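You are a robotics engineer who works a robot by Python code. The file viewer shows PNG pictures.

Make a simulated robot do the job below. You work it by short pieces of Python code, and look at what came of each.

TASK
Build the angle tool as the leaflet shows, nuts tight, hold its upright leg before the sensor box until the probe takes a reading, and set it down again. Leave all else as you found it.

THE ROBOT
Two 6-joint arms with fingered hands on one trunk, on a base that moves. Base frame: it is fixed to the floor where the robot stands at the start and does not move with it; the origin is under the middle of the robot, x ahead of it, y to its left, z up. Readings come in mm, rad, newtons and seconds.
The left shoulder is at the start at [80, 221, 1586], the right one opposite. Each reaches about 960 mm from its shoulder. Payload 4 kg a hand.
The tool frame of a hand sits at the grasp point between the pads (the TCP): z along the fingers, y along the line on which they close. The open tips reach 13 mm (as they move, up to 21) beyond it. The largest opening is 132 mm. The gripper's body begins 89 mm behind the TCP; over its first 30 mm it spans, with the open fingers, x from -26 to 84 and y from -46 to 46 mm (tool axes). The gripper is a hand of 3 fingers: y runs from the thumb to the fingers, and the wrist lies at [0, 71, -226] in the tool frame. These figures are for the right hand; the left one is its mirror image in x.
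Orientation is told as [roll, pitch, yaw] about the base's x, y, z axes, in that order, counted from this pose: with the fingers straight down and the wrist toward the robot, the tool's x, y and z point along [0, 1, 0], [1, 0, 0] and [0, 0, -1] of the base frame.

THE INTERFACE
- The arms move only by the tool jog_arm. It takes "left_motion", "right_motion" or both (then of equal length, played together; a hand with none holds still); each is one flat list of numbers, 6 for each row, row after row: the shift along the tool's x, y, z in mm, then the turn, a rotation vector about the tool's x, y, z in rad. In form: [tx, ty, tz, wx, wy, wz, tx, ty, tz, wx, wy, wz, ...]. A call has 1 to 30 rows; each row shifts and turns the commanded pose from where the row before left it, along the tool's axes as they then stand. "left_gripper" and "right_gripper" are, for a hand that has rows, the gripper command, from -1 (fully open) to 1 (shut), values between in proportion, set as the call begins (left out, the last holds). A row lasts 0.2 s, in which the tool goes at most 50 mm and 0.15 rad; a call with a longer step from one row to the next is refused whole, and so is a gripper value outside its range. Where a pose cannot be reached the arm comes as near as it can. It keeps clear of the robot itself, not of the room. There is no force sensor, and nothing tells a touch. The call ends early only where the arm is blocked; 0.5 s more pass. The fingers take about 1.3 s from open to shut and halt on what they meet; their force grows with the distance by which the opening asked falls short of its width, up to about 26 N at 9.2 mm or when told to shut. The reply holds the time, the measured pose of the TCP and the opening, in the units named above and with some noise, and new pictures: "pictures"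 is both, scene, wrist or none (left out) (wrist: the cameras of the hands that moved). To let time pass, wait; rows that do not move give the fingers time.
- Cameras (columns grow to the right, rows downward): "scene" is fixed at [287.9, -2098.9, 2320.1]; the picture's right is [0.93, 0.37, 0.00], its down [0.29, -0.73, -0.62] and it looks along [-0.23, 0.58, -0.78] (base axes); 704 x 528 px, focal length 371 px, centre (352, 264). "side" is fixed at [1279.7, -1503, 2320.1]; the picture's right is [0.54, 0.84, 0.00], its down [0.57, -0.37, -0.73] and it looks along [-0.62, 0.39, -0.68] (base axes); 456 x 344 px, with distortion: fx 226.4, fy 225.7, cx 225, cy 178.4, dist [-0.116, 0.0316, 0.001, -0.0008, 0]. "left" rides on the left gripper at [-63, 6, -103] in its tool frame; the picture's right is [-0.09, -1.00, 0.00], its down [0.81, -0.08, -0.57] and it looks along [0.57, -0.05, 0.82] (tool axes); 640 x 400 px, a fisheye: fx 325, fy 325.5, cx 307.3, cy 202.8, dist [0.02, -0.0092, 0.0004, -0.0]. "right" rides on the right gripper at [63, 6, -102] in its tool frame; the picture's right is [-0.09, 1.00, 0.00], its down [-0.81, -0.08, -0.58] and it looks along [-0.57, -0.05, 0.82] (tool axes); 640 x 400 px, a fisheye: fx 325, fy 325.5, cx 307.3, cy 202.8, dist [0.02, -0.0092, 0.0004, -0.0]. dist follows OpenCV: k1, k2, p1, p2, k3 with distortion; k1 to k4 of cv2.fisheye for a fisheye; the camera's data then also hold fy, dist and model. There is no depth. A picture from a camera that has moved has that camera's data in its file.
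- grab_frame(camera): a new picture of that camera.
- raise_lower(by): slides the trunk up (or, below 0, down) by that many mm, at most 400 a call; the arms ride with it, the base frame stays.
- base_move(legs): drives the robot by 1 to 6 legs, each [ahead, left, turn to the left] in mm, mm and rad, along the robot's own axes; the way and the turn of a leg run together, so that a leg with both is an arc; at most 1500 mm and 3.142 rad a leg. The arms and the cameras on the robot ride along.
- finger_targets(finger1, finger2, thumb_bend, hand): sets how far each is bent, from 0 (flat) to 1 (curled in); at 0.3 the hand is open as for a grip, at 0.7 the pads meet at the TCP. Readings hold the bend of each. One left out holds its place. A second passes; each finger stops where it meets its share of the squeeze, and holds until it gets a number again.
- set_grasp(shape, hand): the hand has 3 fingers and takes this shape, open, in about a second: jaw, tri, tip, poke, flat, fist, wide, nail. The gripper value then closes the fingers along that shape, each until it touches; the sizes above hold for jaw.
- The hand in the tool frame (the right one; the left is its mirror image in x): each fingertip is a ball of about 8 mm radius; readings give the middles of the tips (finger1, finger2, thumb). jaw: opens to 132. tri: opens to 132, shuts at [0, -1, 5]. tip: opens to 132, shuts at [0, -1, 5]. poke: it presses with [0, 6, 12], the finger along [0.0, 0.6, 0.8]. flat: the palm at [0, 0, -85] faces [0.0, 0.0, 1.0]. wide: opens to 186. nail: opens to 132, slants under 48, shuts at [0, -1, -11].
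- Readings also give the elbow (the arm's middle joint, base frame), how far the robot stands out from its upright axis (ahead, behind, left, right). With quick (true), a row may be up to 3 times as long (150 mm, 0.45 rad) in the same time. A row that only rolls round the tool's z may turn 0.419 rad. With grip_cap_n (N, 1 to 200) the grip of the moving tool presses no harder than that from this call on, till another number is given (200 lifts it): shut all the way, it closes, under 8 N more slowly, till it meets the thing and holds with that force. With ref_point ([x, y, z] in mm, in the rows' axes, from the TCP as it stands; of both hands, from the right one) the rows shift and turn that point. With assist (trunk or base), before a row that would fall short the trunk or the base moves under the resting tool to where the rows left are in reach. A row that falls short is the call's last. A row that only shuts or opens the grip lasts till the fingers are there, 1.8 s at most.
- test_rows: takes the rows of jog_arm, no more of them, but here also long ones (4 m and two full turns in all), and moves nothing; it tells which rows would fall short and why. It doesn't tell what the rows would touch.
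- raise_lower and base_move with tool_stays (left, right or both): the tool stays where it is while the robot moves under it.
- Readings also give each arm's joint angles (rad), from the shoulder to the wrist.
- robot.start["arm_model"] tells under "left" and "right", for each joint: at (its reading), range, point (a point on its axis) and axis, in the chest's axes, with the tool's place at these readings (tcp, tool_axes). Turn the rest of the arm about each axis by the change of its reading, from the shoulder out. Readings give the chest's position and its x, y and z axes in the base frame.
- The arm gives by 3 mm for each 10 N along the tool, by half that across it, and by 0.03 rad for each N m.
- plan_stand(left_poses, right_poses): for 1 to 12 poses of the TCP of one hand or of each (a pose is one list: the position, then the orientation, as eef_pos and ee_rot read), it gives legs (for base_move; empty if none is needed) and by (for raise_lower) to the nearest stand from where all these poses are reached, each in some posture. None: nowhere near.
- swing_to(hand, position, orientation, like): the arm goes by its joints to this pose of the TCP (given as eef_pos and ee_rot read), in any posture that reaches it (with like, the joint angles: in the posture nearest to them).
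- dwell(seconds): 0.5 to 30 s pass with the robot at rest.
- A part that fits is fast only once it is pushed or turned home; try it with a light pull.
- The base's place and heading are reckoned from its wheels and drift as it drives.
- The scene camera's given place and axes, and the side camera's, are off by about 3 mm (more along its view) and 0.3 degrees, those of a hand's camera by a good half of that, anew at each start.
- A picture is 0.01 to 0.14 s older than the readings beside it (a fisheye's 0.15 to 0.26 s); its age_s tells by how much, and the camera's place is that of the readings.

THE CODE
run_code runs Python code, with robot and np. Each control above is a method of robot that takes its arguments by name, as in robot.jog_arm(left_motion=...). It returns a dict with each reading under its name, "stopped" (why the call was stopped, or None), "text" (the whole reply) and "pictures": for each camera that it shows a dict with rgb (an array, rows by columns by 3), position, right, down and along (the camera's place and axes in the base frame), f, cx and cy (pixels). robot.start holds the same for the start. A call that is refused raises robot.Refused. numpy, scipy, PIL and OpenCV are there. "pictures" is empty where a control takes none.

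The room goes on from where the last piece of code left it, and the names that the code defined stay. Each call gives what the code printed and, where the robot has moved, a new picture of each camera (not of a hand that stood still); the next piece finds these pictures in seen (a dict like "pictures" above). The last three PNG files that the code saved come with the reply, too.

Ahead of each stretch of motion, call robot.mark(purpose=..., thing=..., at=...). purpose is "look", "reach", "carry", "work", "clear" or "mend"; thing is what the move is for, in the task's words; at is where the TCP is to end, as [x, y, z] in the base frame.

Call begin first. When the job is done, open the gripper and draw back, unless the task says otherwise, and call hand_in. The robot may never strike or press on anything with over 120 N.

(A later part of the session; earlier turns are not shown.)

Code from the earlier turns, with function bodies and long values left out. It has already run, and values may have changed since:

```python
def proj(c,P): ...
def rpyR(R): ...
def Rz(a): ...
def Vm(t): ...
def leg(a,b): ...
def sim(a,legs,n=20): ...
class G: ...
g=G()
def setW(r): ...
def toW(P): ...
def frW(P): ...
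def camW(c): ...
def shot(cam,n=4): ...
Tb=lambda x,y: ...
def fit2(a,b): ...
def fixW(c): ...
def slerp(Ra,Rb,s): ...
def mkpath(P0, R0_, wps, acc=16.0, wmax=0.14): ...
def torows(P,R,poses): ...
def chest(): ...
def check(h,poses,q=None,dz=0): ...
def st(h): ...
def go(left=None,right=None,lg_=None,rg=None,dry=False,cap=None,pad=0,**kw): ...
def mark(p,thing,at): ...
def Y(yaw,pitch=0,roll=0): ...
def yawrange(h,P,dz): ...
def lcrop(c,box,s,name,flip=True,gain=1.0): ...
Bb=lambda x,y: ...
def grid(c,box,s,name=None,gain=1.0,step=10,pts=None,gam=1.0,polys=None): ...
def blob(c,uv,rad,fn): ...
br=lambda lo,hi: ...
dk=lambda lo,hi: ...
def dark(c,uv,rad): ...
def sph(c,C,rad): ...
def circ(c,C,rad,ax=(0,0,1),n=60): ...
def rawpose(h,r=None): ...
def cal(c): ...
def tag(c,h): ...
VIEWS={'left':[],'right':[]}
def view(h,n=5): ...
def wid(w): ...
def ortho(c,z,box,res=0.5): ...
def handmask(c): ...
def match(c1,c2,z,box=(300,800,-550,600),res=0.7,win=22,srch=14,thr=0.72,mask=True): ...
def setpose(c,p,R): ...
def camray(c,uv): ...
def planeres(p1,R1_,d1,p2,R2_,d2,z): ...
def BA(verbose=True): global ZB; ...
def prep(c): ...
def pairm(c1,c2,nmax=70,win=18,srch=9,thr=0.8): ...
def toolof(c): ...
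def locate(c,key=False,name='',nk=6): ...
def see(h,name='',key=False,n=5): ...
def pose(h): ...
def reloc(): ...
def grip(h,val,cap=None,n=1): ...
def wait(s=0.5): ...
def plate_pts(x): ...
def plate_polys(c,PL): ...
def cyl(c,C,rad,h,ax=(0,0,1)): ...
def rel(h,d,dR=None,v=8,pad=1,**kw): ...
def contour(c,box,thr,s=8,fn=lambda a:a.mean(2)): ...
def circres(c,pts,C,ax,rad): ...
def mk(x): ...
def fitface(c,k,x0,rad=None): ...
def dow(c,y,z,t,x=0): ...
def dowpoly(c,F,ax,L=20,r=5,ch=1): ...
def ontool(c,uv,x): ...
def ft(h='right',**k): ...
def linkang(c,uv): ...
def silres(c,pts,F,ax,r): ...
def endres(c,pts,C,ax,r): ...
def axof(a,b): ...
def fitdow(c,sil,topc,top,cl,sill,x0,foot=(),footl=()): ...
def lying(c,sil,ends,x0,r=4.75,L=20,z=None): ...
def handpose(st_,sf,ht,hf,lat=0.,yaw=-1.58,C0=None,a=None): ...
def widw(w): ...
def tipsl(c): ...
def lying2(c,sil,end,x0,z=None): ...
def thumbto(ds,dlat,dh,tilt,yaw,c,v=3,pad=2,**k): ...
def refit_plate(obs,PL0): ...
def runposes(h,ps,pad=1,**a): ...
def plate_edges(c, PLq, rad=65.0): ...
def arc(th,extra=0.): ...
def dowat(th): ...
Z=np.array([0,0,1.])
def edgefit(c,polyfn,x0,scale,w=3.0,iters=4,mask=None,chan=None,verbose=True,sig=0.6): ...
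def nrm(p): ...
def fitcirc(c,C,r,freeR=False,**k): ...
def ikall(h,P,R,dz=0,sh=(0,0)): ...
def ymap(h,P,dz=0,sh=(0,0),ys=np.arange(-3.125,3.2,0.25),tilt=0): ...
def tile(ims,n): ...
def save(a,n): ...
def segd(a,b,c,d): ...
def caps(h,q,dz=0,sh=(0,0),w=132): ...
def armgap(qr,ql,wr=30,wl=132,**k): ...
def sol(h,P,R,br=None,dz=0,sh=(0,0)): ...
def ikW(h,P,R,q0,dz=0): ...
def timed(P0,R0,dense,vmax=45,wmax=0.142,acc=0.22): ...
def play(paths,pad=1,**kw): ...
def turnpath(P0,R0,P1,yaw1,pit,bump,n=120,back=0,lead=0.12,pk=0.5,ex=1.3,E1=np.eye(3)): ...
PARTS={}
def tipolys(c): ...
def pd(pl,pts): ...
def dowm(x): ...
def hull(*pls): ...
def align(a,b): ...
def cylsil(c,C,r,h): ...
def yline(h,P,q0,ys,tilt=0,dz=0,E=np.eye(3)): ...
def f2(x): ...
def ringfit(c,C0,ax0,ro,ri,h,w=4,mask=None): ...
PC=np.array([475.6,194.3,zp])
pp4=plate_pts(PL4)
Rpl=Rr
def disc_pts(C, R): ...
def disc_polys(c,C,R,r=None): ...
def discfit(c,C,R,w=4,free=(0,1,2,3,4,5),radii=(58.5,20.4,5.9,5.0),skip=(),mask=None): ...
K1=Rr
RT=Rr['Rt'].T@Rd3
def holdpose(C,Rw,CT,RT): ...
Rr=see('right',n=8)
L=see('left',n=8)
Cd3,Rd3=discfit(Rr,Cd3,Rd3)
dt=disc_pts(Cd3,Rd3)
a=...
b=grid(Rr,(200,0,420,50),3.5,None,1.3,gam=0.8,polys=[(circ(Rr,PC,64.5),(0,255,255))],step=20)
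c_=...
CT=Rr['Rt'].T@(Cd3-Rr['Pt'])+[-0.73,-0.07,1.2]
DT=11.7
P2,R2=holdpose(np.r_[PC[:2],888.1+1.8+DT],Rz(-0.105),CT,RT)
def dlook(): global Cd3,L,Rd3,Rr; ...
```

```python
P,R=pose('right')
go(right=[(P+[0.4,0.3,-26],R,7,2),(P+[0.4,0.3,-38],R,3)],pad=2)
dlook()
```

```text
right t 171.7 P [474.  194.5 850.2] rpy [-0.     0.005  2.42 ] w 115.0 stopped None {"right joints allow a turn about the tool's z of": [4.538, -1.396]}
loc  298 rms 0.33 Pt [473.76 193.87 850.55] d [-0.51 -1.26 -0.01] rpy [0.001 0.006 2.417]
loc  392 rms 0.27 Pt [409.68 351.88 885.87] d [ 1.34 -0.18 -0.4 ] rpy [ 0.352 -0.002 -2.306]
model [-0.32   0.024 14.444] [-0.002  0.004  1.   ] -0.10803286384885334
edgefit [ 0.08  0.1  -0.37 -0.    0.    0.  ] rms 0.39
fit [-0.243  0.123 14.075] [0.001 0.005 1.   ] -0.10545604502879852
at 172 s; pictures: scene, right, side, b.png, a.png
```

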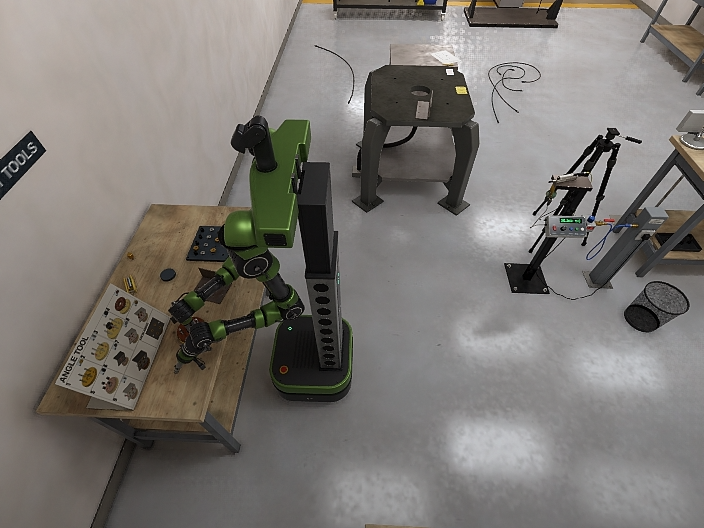

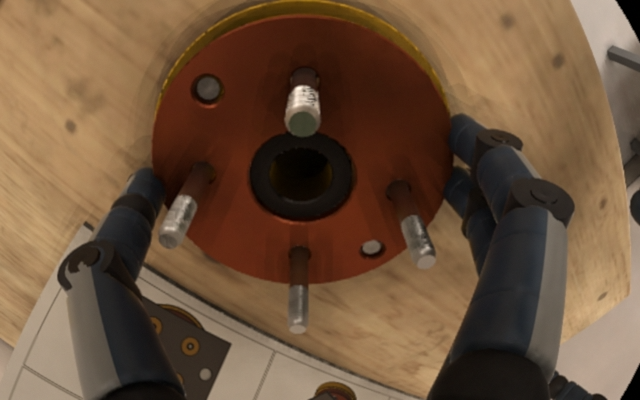

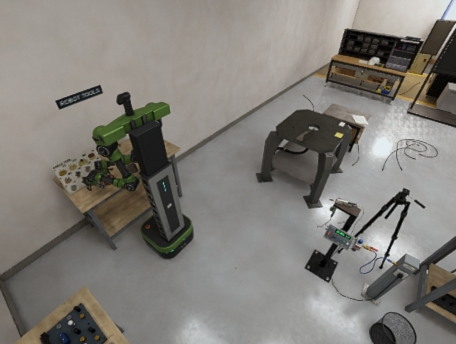

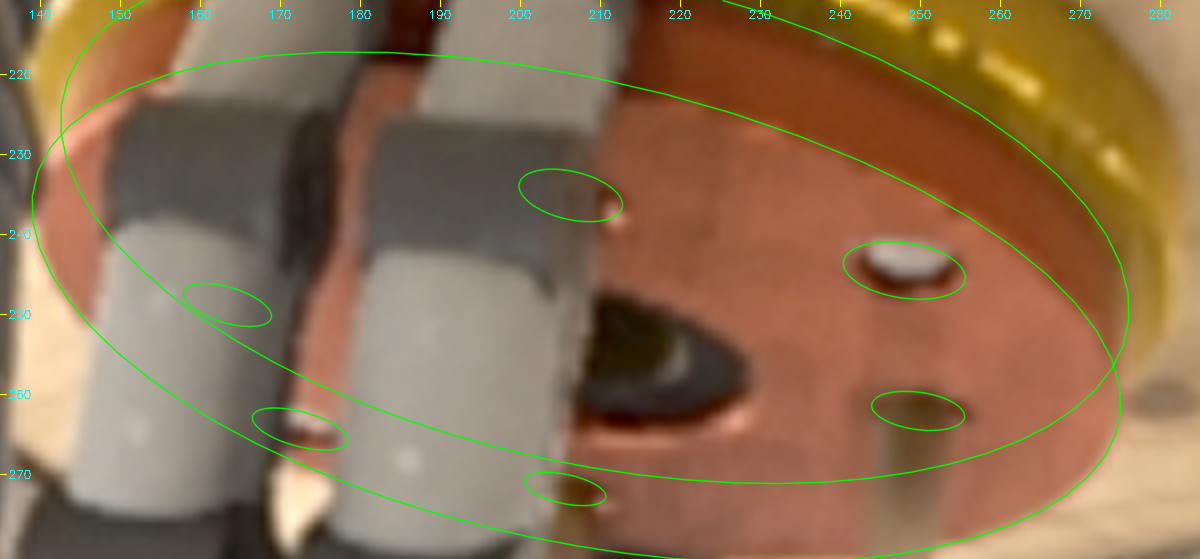

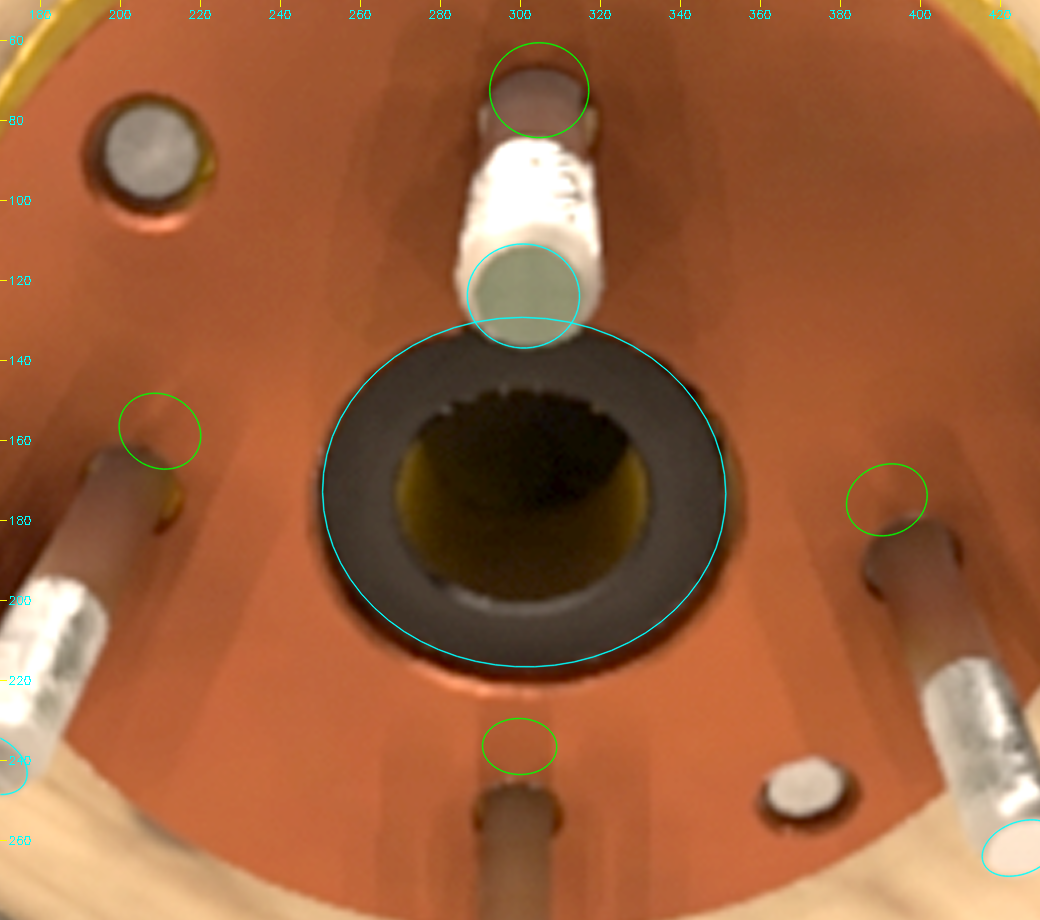

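```python
rel('right',[0,0,-1.6],v=2,pad=0)
mark('clear','red disc',pose('right')[0]+[0,0,60])
grip('right',-1,cap=200,n=1); wait(0.5)
Rr=see('right',n=6); L=see('left',n=6)
Cf,Rf=discfit(Rr,PC+11.7*Z,Rz(-0.105),radii=(59.2,20.6,5.95,5.05)); print('fit',Cf-PC,Rf[:,2],np.arctan2(Rf[1,0],Rf[0,0]))
grid(L,(130,180,300,320),6,'b.png',1.6,gam=0.7,polys=[circ(L,PC,59.5)])
VR=VIEWS['right']
for nm,c,u1,u2 in (('jaw25',VR[46],(409,133),(487,182)),('jaw64',VR[33],(456,135),(525,191)),('jaw4',VR[44],(379,134),(455,176)),('open',K1,(511,138),(537,196))):
    print(nm,c['tips'][0],ontool(c,u1,21.5).round(1),ontool(c,u2,21.5).round(1))
```

```text
right t 172.2 P [472.6 193.9 850.2] rpy [0.001 0.003 2.419] w 115.0 stopped None {"right joints allow a turn about the tool's z of": [4.538, -1.396]}
right t 173.4 P [473.6 194.2 849.5] rpy [-0.     0.003  2.418] w 132.0 stopped None {"right joints allow a turn about the tool's z of": [4.538, -1.396]}
[[11.9, 73.8, 6.8], [-12.2, 73.3, 5.8], [0.1, -74.9, 3.2]] [0.3, 0.3, 0.29]
loc  290 rms 0.33 Pt [474.32 194.62 849.08] d [ 1.31  0.56 -0.55] rpy [0.001 0.006 2.417]
loc  393 rms 0.26 Pt [409.39 351.81 886.07] d [ 1.14 -0.28 -0.2 ] rpy [ 0.352 -0.001 -2.306]
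edgefit [ 0.17 -0.16  0.77  0.   -0.   -0.  ] rms 0.37
fit [ 0.167 -0.164 12.473] [-0.001 -0.001  1.   ] -0.10762414684958137
jaw25 [12.8 20.   4.9] [ 21.5  34.9 -13.2] [ 21.5  46.5 -43.2]
jaw64 [11.9 38.8  5.4] [ 21.5  49.4 -16.2] [ 21.5  54.9 -48.2]
jaw4 [11.4  8.7  4.5] [ 21.5  25.5 -12.6] [ 21.5  39.3 -39.6]
open [10.9 74.6  4.7] [ 21.5  68.1 -19.5] [ 21.5  57.1 -50.6]
at 174 s; pictures: scene, right, side, b.png
```

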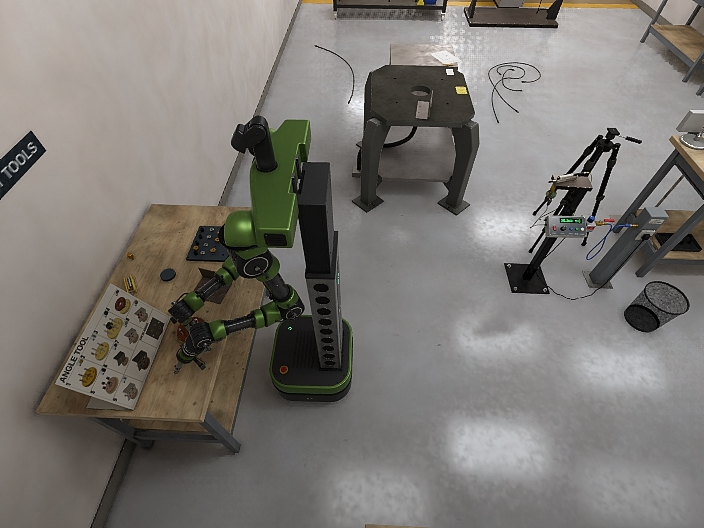

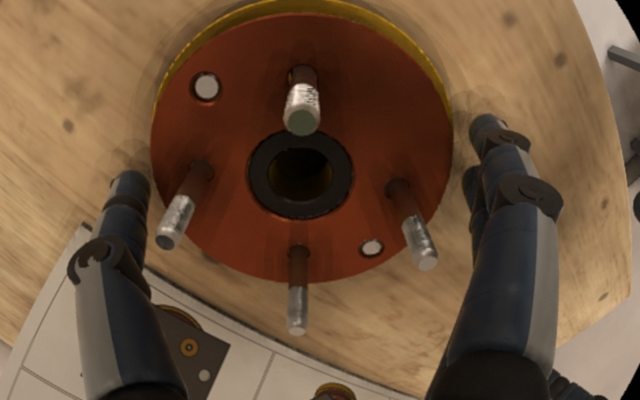

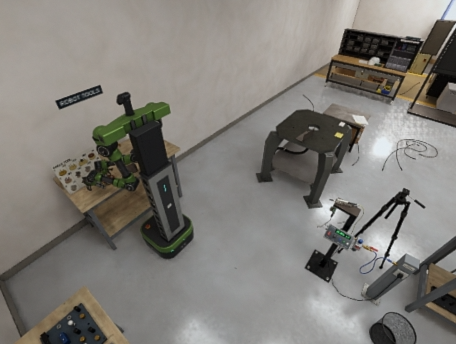

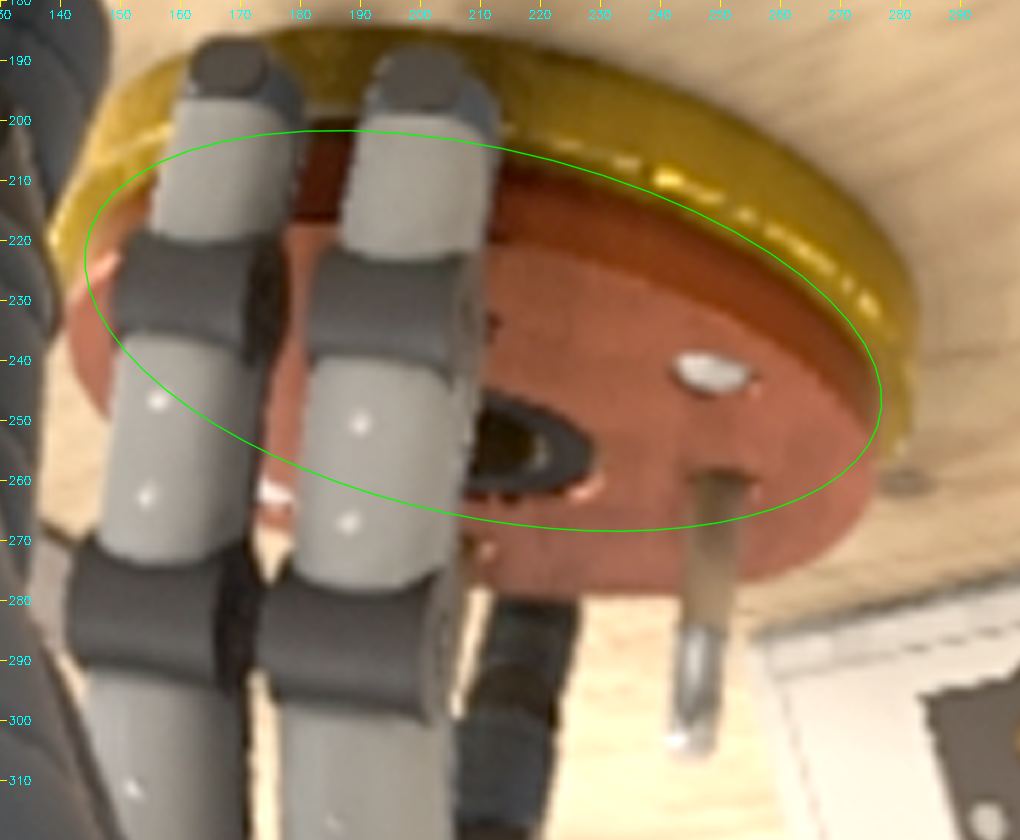

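```python
def handsph(yt,shape='jaw',sx=1):
    Ys=[8.7,20,38.8,74.6]
    if shape=='jaw':
        tip=(yt,4.8); dip=(np.interp(yt,Ys,[25.5,34.9,49.4,68.1]),np.interp(yt,Ys,[-12.6,-13.2,-16.2,-19.5])); pip=(np.interp(yt,Ys,[39.3,46.5,54.9,57.1]),np.interp(yt,Ys,[-39.6,-43.2,-48.2,-50.6])); nd=9.0
    else:
        tip=(yt,np.interp(yt,[9,20,34,74],[-11.3,-10.7,-7.8,4.7])); dip=(np.interp(yt,[9.6,19,34,74],[30.8,39.5,52,68]),np.interp(yt,[9.6,19,34,74],[-17.8,-19,-20,-19.5])); pip=(np.interp(yt,[9.6,19,34,74],[51,56,62,57]),np.interp(yt,[9.6,19,34,74],[-43.7,-46,-49,-50.6])); nd=7.5
    out=[]
    for x,s,rr in ((12,1,(7.5,9.3,9.5,10)),(-12,1,(7.5,9.3,9.5,10)),(0,-1,(8.5,9.5,11,12))):
        J=np.array([tip,dip,pip,(30,-100)]); J[:,0]+=0 if s>0 else 1
        for k in range(3):
            for t in np.linspace(0,1,7 if k<2 else 9): p=J[k]*(1-t)+J[k+1]*t; out.append((x,s*p[0],p[1]-(0 if s>0 else 1),rr[k]*(1-t*t)+rr[k+1]*t*t))
        for dx in (-4,0,4): out.append((x+dx,s*(J[0,0]+0.5),J[0,1]+nd-(0 if s>0 else 1),1.2))
    o=np.array(out); o[:,0]*=sx; return o
def cyld(p,C,r,h):  # C top centre
    dr=np.hypot(p[:,0]-C[0],p[:,1]-C[1])-r; dz=np.maximum(p[:,2]-C[2],C[2]-h-p[:,2])
    return np.where((dr>0)&(dz>0),np.hypot(dr,dz),np.maximum(dr,dz))
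def clear(P,R,yt,obs,shape='jaw',sx=1,boxes=()):
    s=handsph(yt,shape,sx); p=P+s[:,:3]@R.T
    d=[(float((cyld(p,*o)-s[:,3]).min()),k) for k,o in obs.items()]
    for k,(Cb,Rb_,hs) in dict(boxes).items():
        q=np.abs((p-Cb)@Rb_)-hs; d.append((float((np.linalg.norm(np.maximum(q,0),axis=1)+np.minimum(q.max(1),0)-s[:,3]).min()),k))
    return min(d)
PARTS.update(nutA=np.array([492.7,-261.9,851.8]),nutB=np.array([487.8,-336.3,851.8]),nutC=np.array([489.8,-390.4,851.7]),nutD=np.array([587.2,-275.4,851.6]),sB=np.array([593.3,-312.9,855.7]))
TRAY={k:(v,{'n':12.9,'w':11.7,'s':9.1}[k[0]],15) for k,v in PARTS.items()}
TRAY['b1']=(np.array([438,-355,878.]),9,40); TRAY['b2']=(np.array([437,-411,878.]),9,40)
for k in ('sA','sB','sC','sD'):
    s=''
    for y in np.arange(1.3,3.05,0.1):
        R=Y(y); P=PARTS[k]-R@np.array([0,3,0])+[0,0,-3.8+4.6]
        c=clear(P,R,17.5,{j:o for j,o in TRAY.items() if j!=k}); q,e,m=ikW('right',P,R,[0,0.4,0,1.2,-0.5,-1.2,-2.2])
        s+=' %.1f:%.0f%s'%(y,c[0],'' if m>0.08 and e<1e-3 and q[3]>0.35 else 'x')
    print(k,s)
ZD=846.7
STUD={k:(pp4[k],4,54) for k in ('sa','sb','sc','sd')}
for k in STUD:
    s=''
    for y in np.arange(1.8,3.8,0.1):
        R=Y(y); P=np.r_[pp4[k][:2],ZD+18.7]-R@np.array([0,3,0])+[0,0,-3.8+4.6]
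        ob={j:o for j,o in STUD.items() if j!=k}; ob.update({j+'_':(np.r_[o[0][:2],ZD+18.7],9,18) for j,o in ob.items()})
        c=clear(P,R,18.5,ob); q,e,m=ikW('right',P,R,g.r['right_joint angles'])
        s+=' %.1f:%.0f%s'%(y,c[0],'' if m>0.08 and e<1e-3 and q[3]>0.35 else 'x')
    print(k,s)
```

```text
sA  1.3:-5 1.4:-6 1.5:-7 1.6:-7 1.7:-7 1.8:-7 1.9:-7 2.0:-7 2.1:-7 2.2:-5 2.3:-3 2.4:-1 2.5:-0 2.6:-1 2.7:-0 2.8:0 2.9:1 3.0:2x
sB  1.3:-2 1.4:-1 1.5:0 1.6:1 1.7:2 1.8:2 1.9:1 2.0:-0 2.1:-1 2.2:-2 2.3:-2 2.4:-2 2.5:-2 2.6:-1 2.7:0 2.8:1x 2.9:3x 3.0:4x
sC  1.3:5 1.4:5 1.5:4 1.6:4 1.7:4 1.8:4 1.9:3 2.0:4 2.1:4 2.2:6 2.3:7 2.4:8 2.5:7 2.6:7 2.7:7 2.8:8x 2.9:9x 3.0:10x
sD  1.3:7 1.4:8 1.5:9 1.6:10 1.7:9 1.8:8 1.9:7 2.0:7 2.1:7 2.2:7 2.3:8 2.4:10 2.5:11 2.6:11 2.7:11x 2.8:11x 2.9:11x 3.0:12x
sa  1.8:8 1.9:12 2.0:16 2.1:19 2.2:19 2.3:19 2.4:16 2.5:13 2.6:9 2.7:5 2.8:1 2.9:-1 3.0:-3 3.1:-3 3.2:-1 3.3:2 3.4:6 3.5:10 3.6:14 3.7:17
sb  1.8:8x 1.9:12x 2.0:16 2.1:14 2.2:12 2.3:10 2.4:7 2.5:4 2.6:3 2.7:2 2.8:2 2.9:4 3.0:6 3.1:5 3.2:3 3.3:2 3.4:2 3.5:3 3.6:5 3.7:8
sc  1.8:5 1.9:6 2.0:8 2.1:10 2.2:12 2.3:10 2.4:7 2.5:4 2.6:3 2.7:2 2.8:2 2.9:4 3.0:6 3.1:5 3.2:3 3.3:2 3.4:2 3.5:3 3.6:5 3.7:8
sd  1.8:5x 1.9:6x 2.0:8x 2.1:10 2.2:13 2.3:16 2.4:16 2.5:13 2.6:9 2.7:5 2.8:1 2.9:-1 3.0:-3 3.1:-3 3.2:-1 3.3:2 3.4:6 3.5:10 3.6:14 3.7:17
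at 174 s; pictures: none, as the robot has not moved
```

```python
def transit(h,Pe,Re,zt=925,vend=12,via=None,lift=True,**kw):
    P,R=pose(h); w=[]
    if lift and P[2]<zt-12: w.append((np.r_[P[:2],zt],R,25,min(30,0.6*(zt-P[2]))))
    if via is not None: w.append((np.array(via,float),slerp(R,Re,0.5),45,90))
    w+=[(np.r_[Pe[:2],max(zt,Pe[2]+15)],Re,45,min(35,0.8*max(zt-Pe[2],15))),(Pe,Re,vend)]
    ps=mkpath(P,R,w); ck=check(h,ps)
    assert ck['margin']>0.03 and ck['err']<0.002,ck
    go(**{h:w},pad=2,**kw)
def topfit(c,C,ro,ri,w=4,verbose=True,freez=False):
    def pf(x):
        Cc=[x[0],x[1],x[2] if freez else C[2]]; pl=[circ(c,Cc,r_) for r_ in (ro,ri) if r_]; return np.vstack(pl),np.vstack([nrm(p) for p in pl])
    x=edgefit(c,pf,C[:3] if freez else C[:2],1.,w=w,iters=5,verbose=verbose); return np.array([x[0],x[1],x[2] if freez else C[2]])
def prelook(k,ro,ri,gain=2.2):
    global Rr
    Rr=see('right'); C=topfit(Rr,PARTS[k],ro,ri,w=5); print('moved',C-PARTS[k],'in tool',Rr['Rt'].T@(C-Rr['Pt']),Rr['tips'].tolist())
    u=proj(Rr,C); grid(Rr,(u[0]-100,u[1]-60,u[0]+100,u[1]+80),4.5,'a.png',gain,gam=0.7,polys=[circ(Rr,C,ro),circ(Rr,C,ri)],step=20); return C
P,R=pose('right')
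go(right=[(np.r_[P[:2],912],R,22)],pad=0)
k='sD'; Rs=Y(2.42); oS=np.array([0,3,0.])
Pg=PARTS[k]-Rs@oS+[0,0,0.8]
mark('reach','sleeve',Pg)
transit('right',Pg+[0,0,19],Rs,zt=922,lift=False,rg=wid(19),cap=15)
C=prelook(k,9.0,4.7)
```

```text
right t 175.3 P [475.5 193.1 911.1] rpy [-0.001  0.003  2.419] w 132.0 stopped None {"right joints allow a turn about the tool's z of": [0.349, -1.396]}
right t 180.0 P [ 592.6 -409.8  874.5] rpy [-0.     0.001  2.419] w 19.1 stopped None {"right joints allow a turn about the tool's z of": [1.571, -0.175]}
loc  220 rms 0.35 Pt [ 592.54 -409.47  875.24] d [ 0.27 -0.51  0.43] rpy [0.001 0.004 2.42 ]
edgefit [ 591.15 -407.88] rms 0.37
moved [ 0.25  -0.157  0.   ] in tool [-0.298  2.188 19.596] [[12.0, 16.5, 5.2], [-11.9, 18.1, 4.2], [-0.2, -19.1, 4.0]]
at 180 s; pictures: scene, right, side, a.png
```

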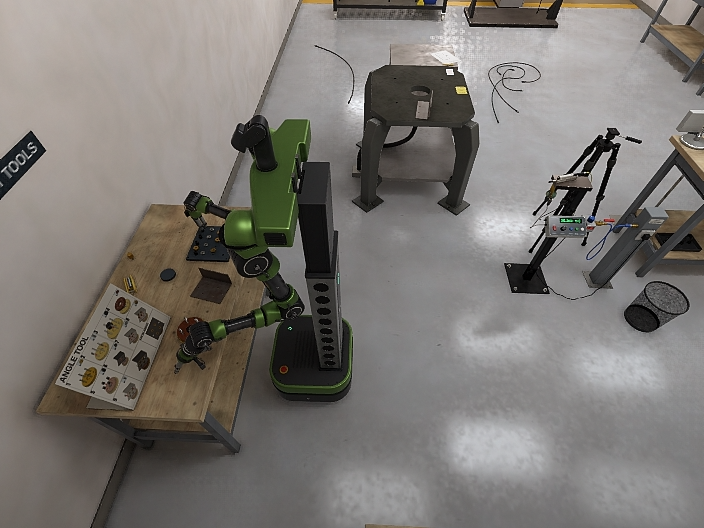

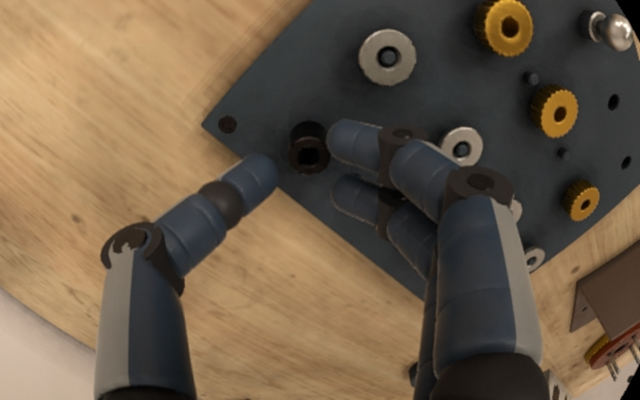

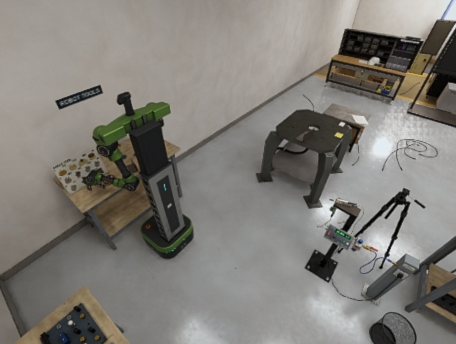

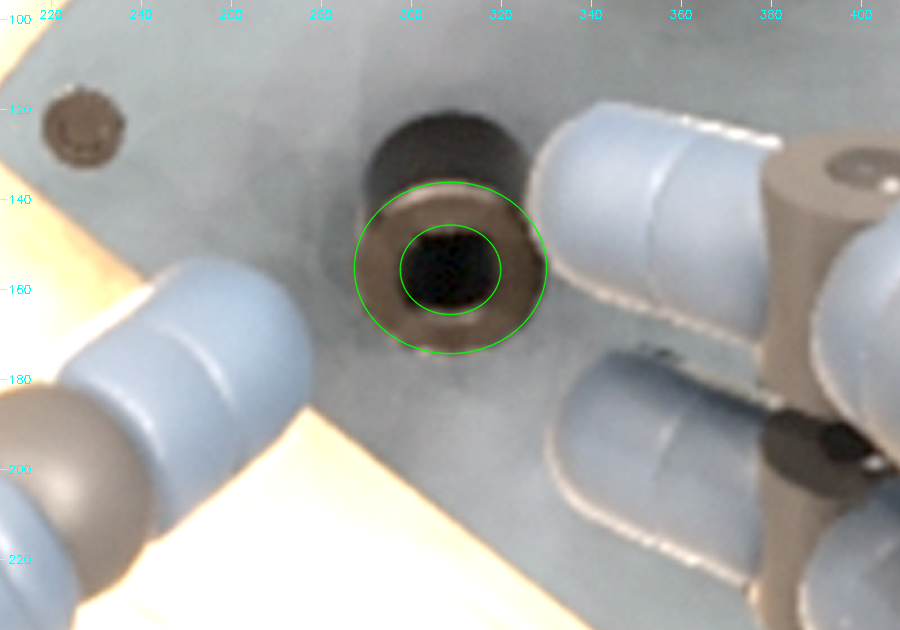

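```python
def take(C,oT,cap=8,h='right',settle=0.5):
    P,R=pose(h); R=Y(rpyR(R)[2]) if abs(R[2,2]+1)<1e-3 else R; Pg=C-R@np.array(oT,float)
    go(**{h:[(np.r_[Pg[:2],P[2]-4],R,4,2),(Pg,R,7)]},pad=1)
    grip(h,1,cap=cap,n=1)
    if settle: wait(settle)
def inhand(T0,ro,ri,h,gain=2.2,name='a.png',w=4):
    global Rr
    Rr=see('right'); C=topfit(Rr,Rr['Pt']+Rr['Rt']@np.array(T0,float),ro,ri,w=w); T=Rr['Rt'].T@(C-Rr['Pt']); print('top in tool',T,Rr['tips'].tolist())
    u=proj(Rr,C); ax=-Rr['Rt'][:,2]
    grid(Rr,(u[0]-60,u[1]-60,u[0]+60,u[1]+45),7,name,gain,gam=0.7,polys=[circ(Rr,C,ro,ax),circ(Rr,C,ri,ax),circ(Rr,C-h*ax,ro,ax)],step=20); return T
take(C,[0,2.8,0.3])
Rr=see('right'); ST=inhand([0,2.5,Rr['Pt'][2]-C[2]],9,4.7,18.7)
```

```text
right t 181.4 P [ 594.4 -410.9  856.1] rpy [-0.005 -0.004  2.418] w 19.1 stopped None {"right joints allow a turn about the tool's z of": [1.745, -0.175]}
right t 182.4 P [ 594.3 -410.2  855.6] rpy [-0.005 -0.004  2.418] w 9.2 stopped None {"right joints allow a turn about the tool's z of": [1.745, -0.175]}
[[12.8, 12.3, 5.2], [-11.9, 12.4, 5.1], [-0.2, -12.7, 3.7]] [0.67, 0.67, 0.67]
loc  239 rms 0.34 Pt [ 593.97 -409.65  856.55] d [-0.55  0.29  0.27] rpy [-0.005 -0.002  2.42 ]
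loc  243 rms 0.33 Pt [ 593.95 -409.66  856.55] d [-0.57  0.28  0.27] rpy [-0.005 -0.002  2.42 ]
edgefit [ 591.46 -406.82] rms 0.28
top in tool [-0.476  3.744  0.923] [[11.8, 11.6, 5.5], [-11.9, 12.4, 5.1], [-0.5, -11.1, 3.1]]
at 183 s; pictures: scene, right, side, a.png
```

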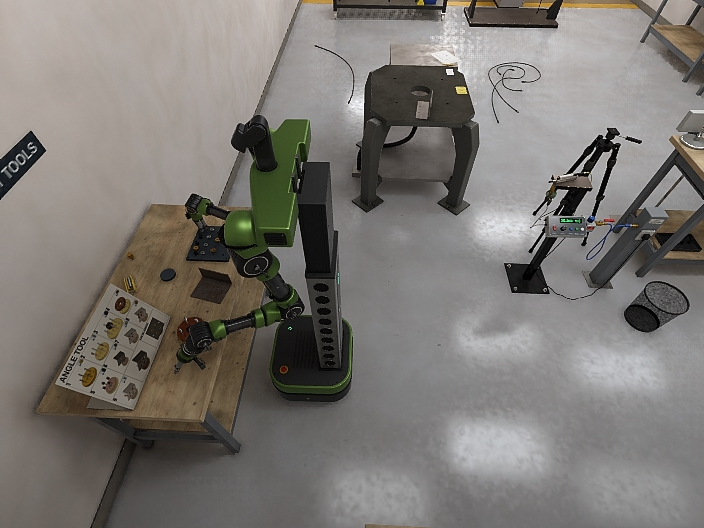

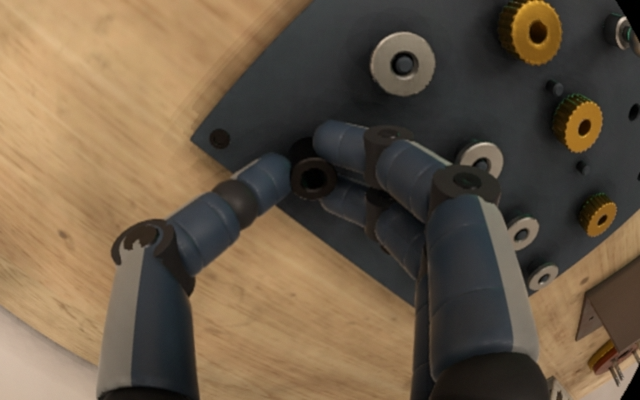

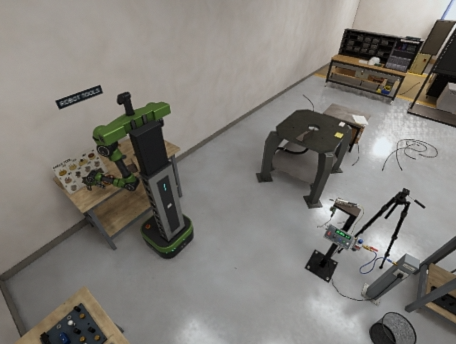

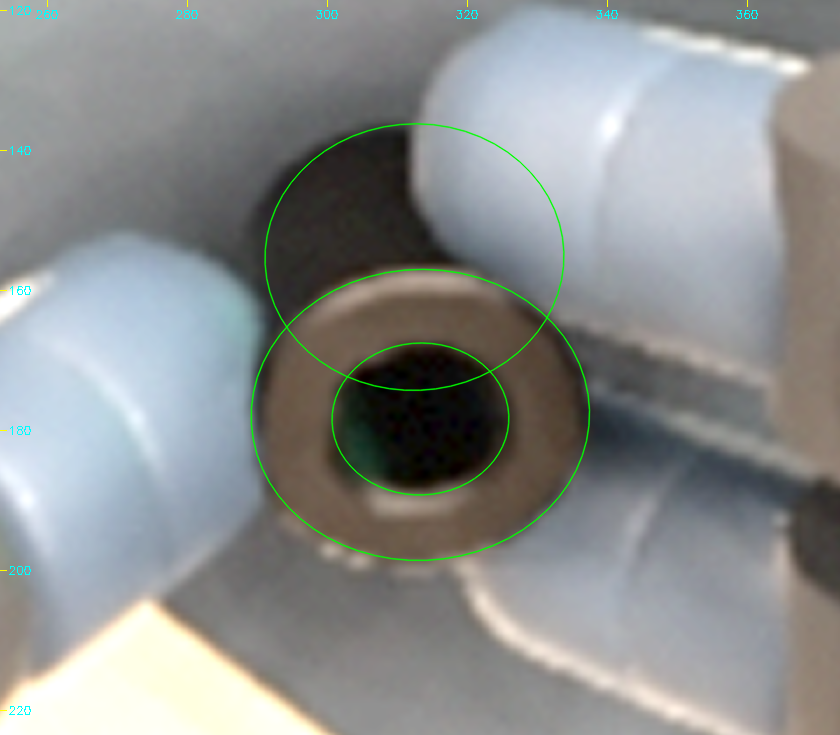

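```python
def held(T,a,h,ro,ri,bmask=None,w=3,c=None,wz=None):
    """fit top centre (x,y) at tool z T[2] and tilt from the top ring and the visible lower rim"""
    c=c or Rr
    def geo(x):
        C=c['Pt']+c['Rt']@np.array([x[0],x[1],T[2]]); ax=c['Rt']@np.array([x[2],x[3],-1]); ax/=np.linalg.norm(ax); return C,ax
    def pf(x):
        C,ax=geo(x); pl=[circ(c,C,ro,ax),circ(c,C,ri,ax),circ(c,C-h*ax,ro,ax,120)]; return np.vstack(pl),np.vstack([nrm(p) for p in pl])
    x0=np.r_[T[:2],a[:2]]; p,_=pf(x0)
    tp=[sph(c,c['Pt']+c['Rt']@t,r+0.9) for t,r in zip(c['tips'],(7.5,7.5,8.5))]
    vis=np.ones(len(p)); vis[120:]=pd(hull(p[:60]),p[120:])<-2
    for t in (tp[0],tp[2]): vis[120:]*=pd(hull(t),p[120:])<-1
    vis[120:]*=2
    x=edgefit(c,pf,x0,[1,1,.05,.05],w=w,iters=5,mask=lambda q:vis)
    a=np.array([x[2],x[3],-1]); return np.array([x[0],x[1],T[2]]),a/np.linalg.norm(a)
def over(T,a,h,target,yaw,gap):
    R0=Y(yaw); R=align(R0@a,Z)@R0; return np.array(target)+[0,0,gap]-R@(T-h*a),R
def plook(T,a,h,ro,ri,stud,fit=True):
    global Rr,L
    Rr=see('right'); L=see('left')
    if fit: T,a=held(T,a,h,ro,ri)
    C=Rr['Pt']+Rr['Rt']@T; ax=Rr['Rt']@a; F=C-h*ax; print('T',T,'a',a,'foot-stud',F-stud,'ax',ax)
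    u=proj(Rr,C); cy=(0,255,255)
    A=grid(Rr,(u[0]-50,u[1]-65,u[0]+45,u[1]+35),7,None,2.0,gam=0.7,polys=[circ(Rr,C,ro,ax),circ(Rr,C,ri,ax),circ(Rr,F,ro,ax),(circ(Rr,stud,3),cy)],step=20)
    u=proj(L,stud)
    B=grid(L,(u[0]-32,u[1]-25,u[0]+32,u[1]+45),10,None,1.8,gam=0.7,polys=cyl(L,F,ro,h,ax)+[(circ(L,stud,3),cy)])
    save(tile([A,B],2),'a.png'); return T,a
sT=ST.copy(); sa_=np.array([0,0.05,-1.])
Pe,Re=over(sT,sa_,18.7,pp4['sc'],2.2,7)
mark('carry','sleeve',Pe-[0,0,48])
transit('right',Pe,Re,zt=935,vend=10)
sT,sa_=plook(sT,sa_,18.7,9,4.7,pp4['sc'])
```

```text
right t 187.9 P [498.3 161.1 915.2] rpy [ 0.002 -0.051  2.207] w 9.0 stopped None {"right joints allow a turn about the tool's z of": [0.175, -1.571]}
loc  419 rms 0.22 Pt [498.85 161.96 914.95] d [ 1.14  0.44 -0.48] rpy [ 0.002 -0.049  2.205]
loc  393 rms 0.24 Pt [409.44 351.74 886.05] d [ 0.85  0.39 -0.11] rpy [ 0.351 -0.002 -2.306]
edgefit [-0.62  2.86  0.01  0.  ] rms 0.31
T [-0.618  2.861  0.923] a [ 0.008  0.002 -1.   ] foot-stud [-1.218  1.627  7.412] ax [ 0.023 -0.042  0.999]
at 188 s; pictures: scene, right, side, a.png
```

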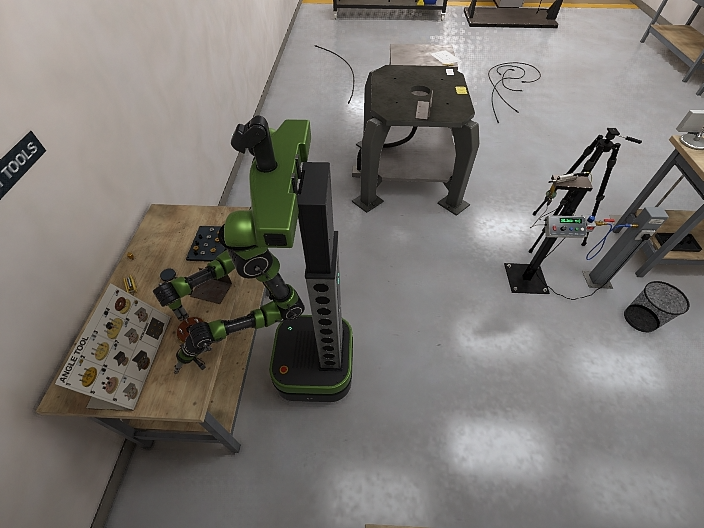

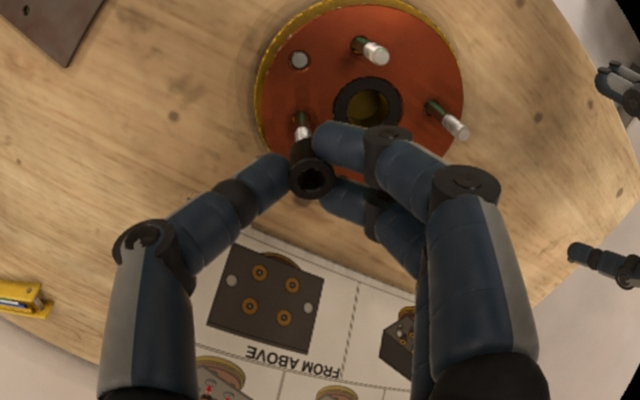

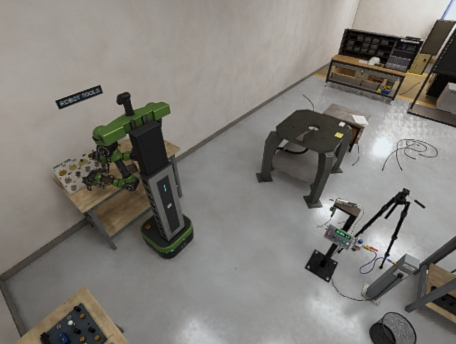

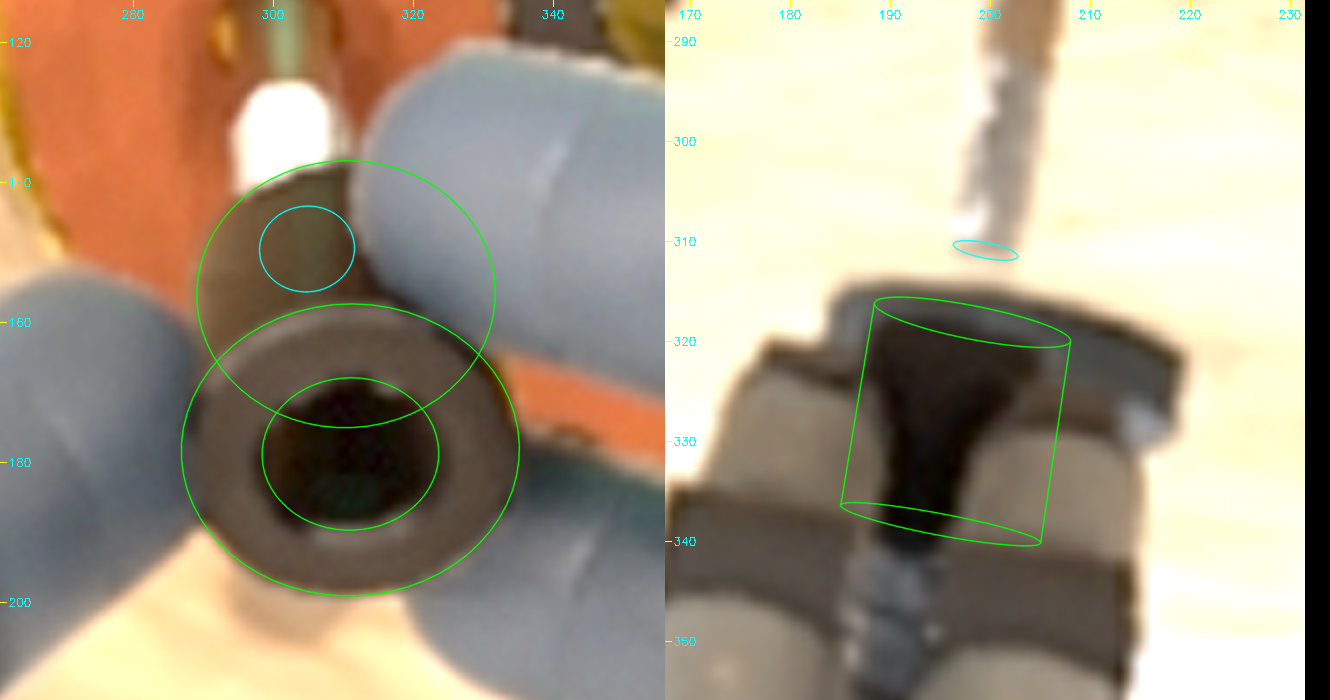

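```python
L=see('left',n=12)
C=Rr['Pt']+Rr['Rt']@sT; ax=Rr['Rt']@sa_; F=C-18.7*ax
A=grid(L,(178,300,218,340),16,None,5.0,gam=0.9); B=grid(L,(178,300,218,340),16,None,5.0,gam=0.9,polys=cyl(L,F,9,18.7,ax))
save(tile([A,B],2),'a.png')
```

```text
loc  393 rms 0.25 Pt [409.43 351.75 886.07] d [ 0.84  0.4  -0.09] rpy [ 0.351 -0.002 -2.306]
at 188 s; pictures: a.png
```

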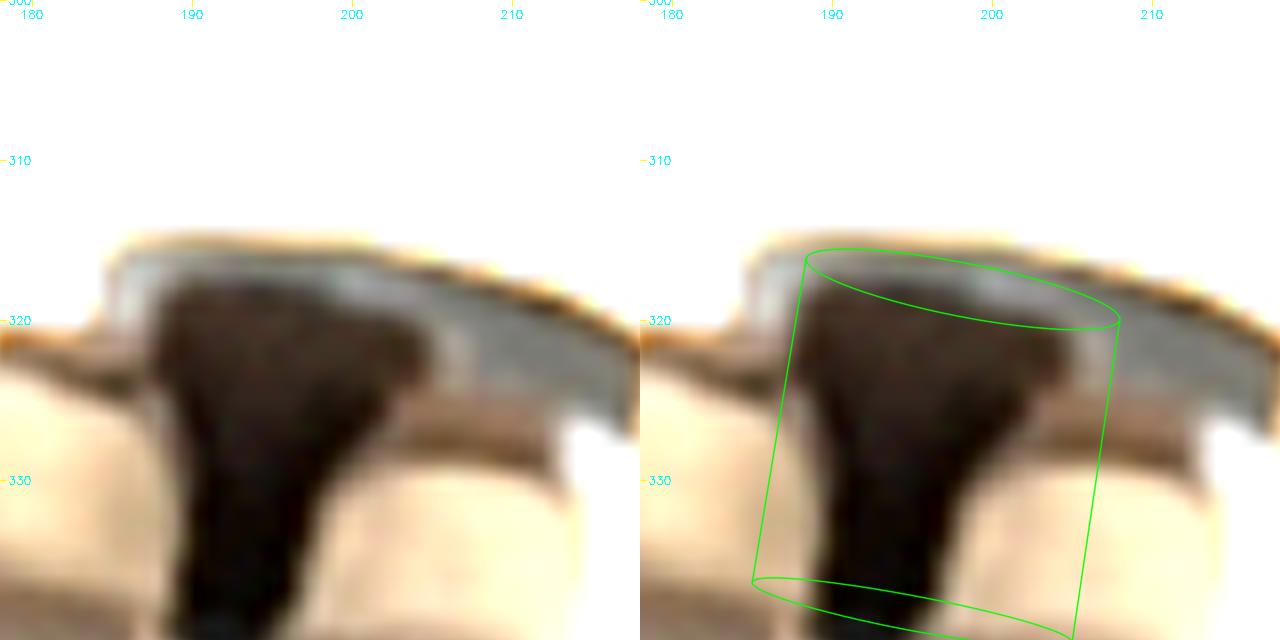

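```python
def slipon(T,a,h,stud,depth,yaw=None,gap=2.5):
    P,R=pose('right'); yaw=rpyR(R)[2] if yaw is None else yaw
    P1,R1=over(T,a,h,stud,yaw,gap)
    go(right=[(P1,R1,3,1),(P1-[0,0,gap+depth],R1,3.5)],pad=2)
sT,sa_=held(np.r_[sT[:2],-0.1],sa_,18.1,9.1,4.75); print(sT,sa_)
slipon(sT,sa_,18.1,pp4['sc'],9)
_=plook(sT,sa_,18.1,9.1,4.75,pp4['sc'])
```

```text
edgefit [-0.1   2.92 -0.01 -0.01] rms 0.33
[-0.096  2.915 -0.1  ] [-0.005 -0.013 -1.   ]
right t 189.5 P [500.2 160.  897.7] rpy [-0.007  0.009  2.209] w 8.3 stopped None {"right joints allow a turn about the tool's z of": [0.349, -1.571]}
loc  420 rms 0.21 Pt [500.94 160.35 897.79] d [ 0.96 -0.05  0.01] rpy [-0.005  0.01   2.206]
loc  392 rms 0.28 Pt [409.63 352.36 885.72] d [ 1.08  0.78 -0.34] rpy [ 0.351 -0.002 -2.305]
edgefit [-0.34  3.23 -0.01 -0.06] rms 0.31
T [-0.338  3.232 -0.1  ] a [-0.011 -0.059 -0.998] foot-stud [ 0.264 -0.022 -8.299] ax [ 0.033 -0.035  0.999]
at 190 s; pictures: scene, right, side, a.png
```

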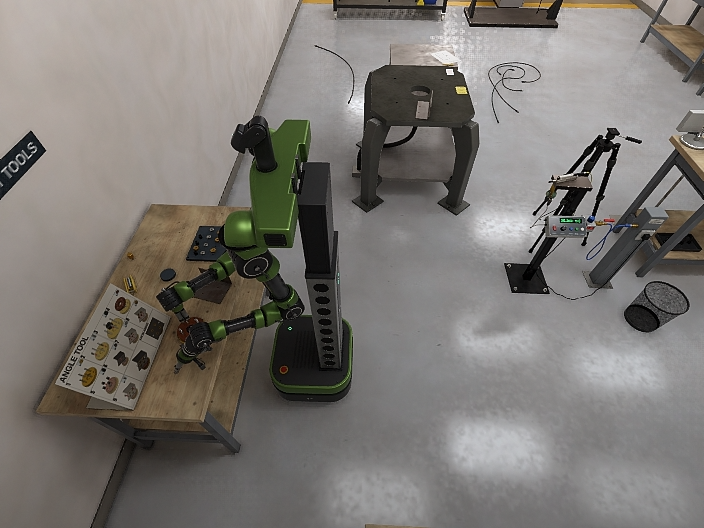

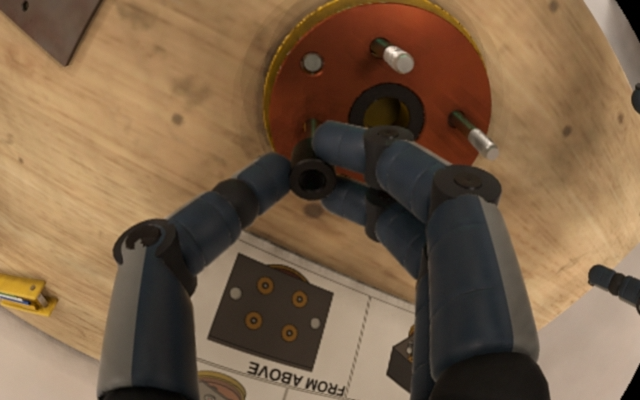

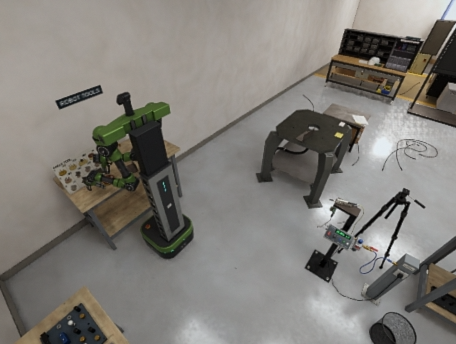

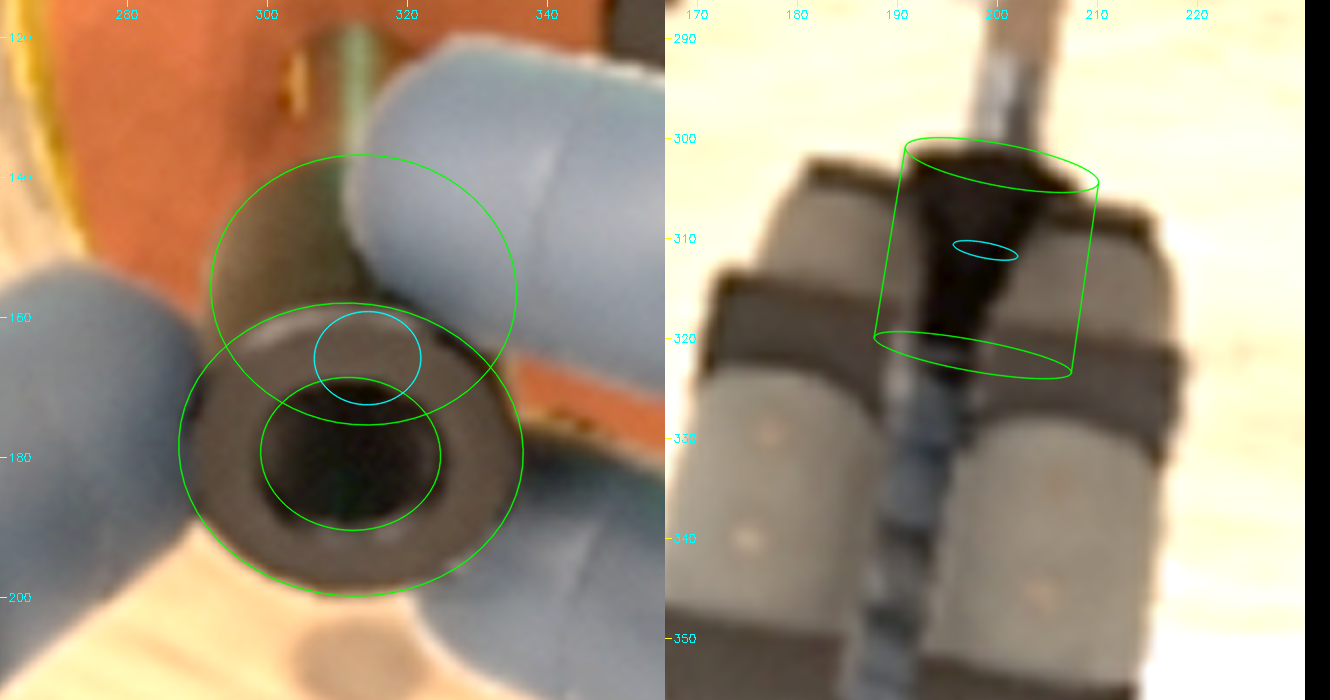

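```python
def slidedown(T,a,h,stud,zseat,gap=1.5,v=8):
    P,R=pose('right'); P1=np.r_[stud[:2],zseat+gap+h]-R@T
    go(right=[(np.r_[P1[:2],P[2]-min(6,0.4*(P[2]-P1[2]))],R,5,2),(P1,R,v)],pad=0)
slidedown(sT,sa_,18.1,pp4['sc'],ZD)
mark('clear','sleeve',pose('right')[0]+[0,0,50])
grip('right',wid(19),cap=15,n=1)
k='sC'; Rs=Y(2.4)
Pg=PARTS[k]-Rs@oS+[0,0,0.8]
mark('reach','sleeve',Pg)
P,R=pose('right')
def leave(h,Pe,Re,zclear=905,zt=925,vend=12,via=None,**kw):
    P,R=pose(h); w=[(np.r_[P[:2],zclear+18],R,18,17)]
    if via is not None: w.append((np.array(via,float),slerp(R,Re,0.5),45,90))
    w+=[(np.r_[Pe[:2],max(zt,Pe[2]+15)],Re,45,min(35,0.8*max(zt-Pe[2],15))),(Pe,Re,vend)]
    ck=check(h,mkpath(P,R,w)); assert ck['margin']>0.03 and ck['err']<0.002,ck
    go(**{h:w},pad=2,**kw)
leave('right',Pg+[0,0,19],Rs)
L=see('left'); grid(L,(130,180,300,320),5,'b.png',1.6,gam=0.7,polys=[(circ(L,pp4[k_],3),(0,255,255)) for k_ in STUD]+cyl(L,np.r_[pp4['sc'][:2],ZD],9.1,18.1))
C=prelook(k,9.1,4.75)
```

```text
right t 191.0 P [499.  160.8 866.4] rpy [-0.006  0.012  2.209] w 8.6 stopped None {"right joints allow a turn about the tool's z of": [0.524, -1.571]}
right t 192.3 P [498.9 159.4 865.9] rpy [-0.006  0.009  2.206] w 18.1 stopped None {"right joints allow a turn about the tool's z of": [0.524, -1.571]}
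[[11.9, 16.7, 4.7], [-12.0, 17.6, 4.7], [0.0, -18.4, 3.6]] [0.65, 0.64, 0.65]
right t 197.1 P [ 591.2 -359.2  875.7] rpy [ 0.003 -0.     2.4  ] w 19.1 stopped None {"right joints allow a turn about the tool's z of": [1.396, -0.349]}
loc  393 rms 0.22 Pt [409.45 350.8  886.45] d [-0.15 -0.22  0.43] rpy [ 0.351 -0.001 -2.306]
loc  209 rms 0.39 Pt [ 590.27 -358.17  876.03] d [-1.13  0.63 -0.09] rpy [0.004 0.003 2.4  ]
edgefit [ 588.27 -357.88] rms 0.31
moved [0.242 0.088 0.   ] in tool [ 1.053  1.732 20.399] [[11.7, 17.5, 4.6], [-12.0, 17.6, 4.7], [0.3, -18.8, 4.1]]
at 197 s; pictures: scene, right, side, b.png, a.png
```

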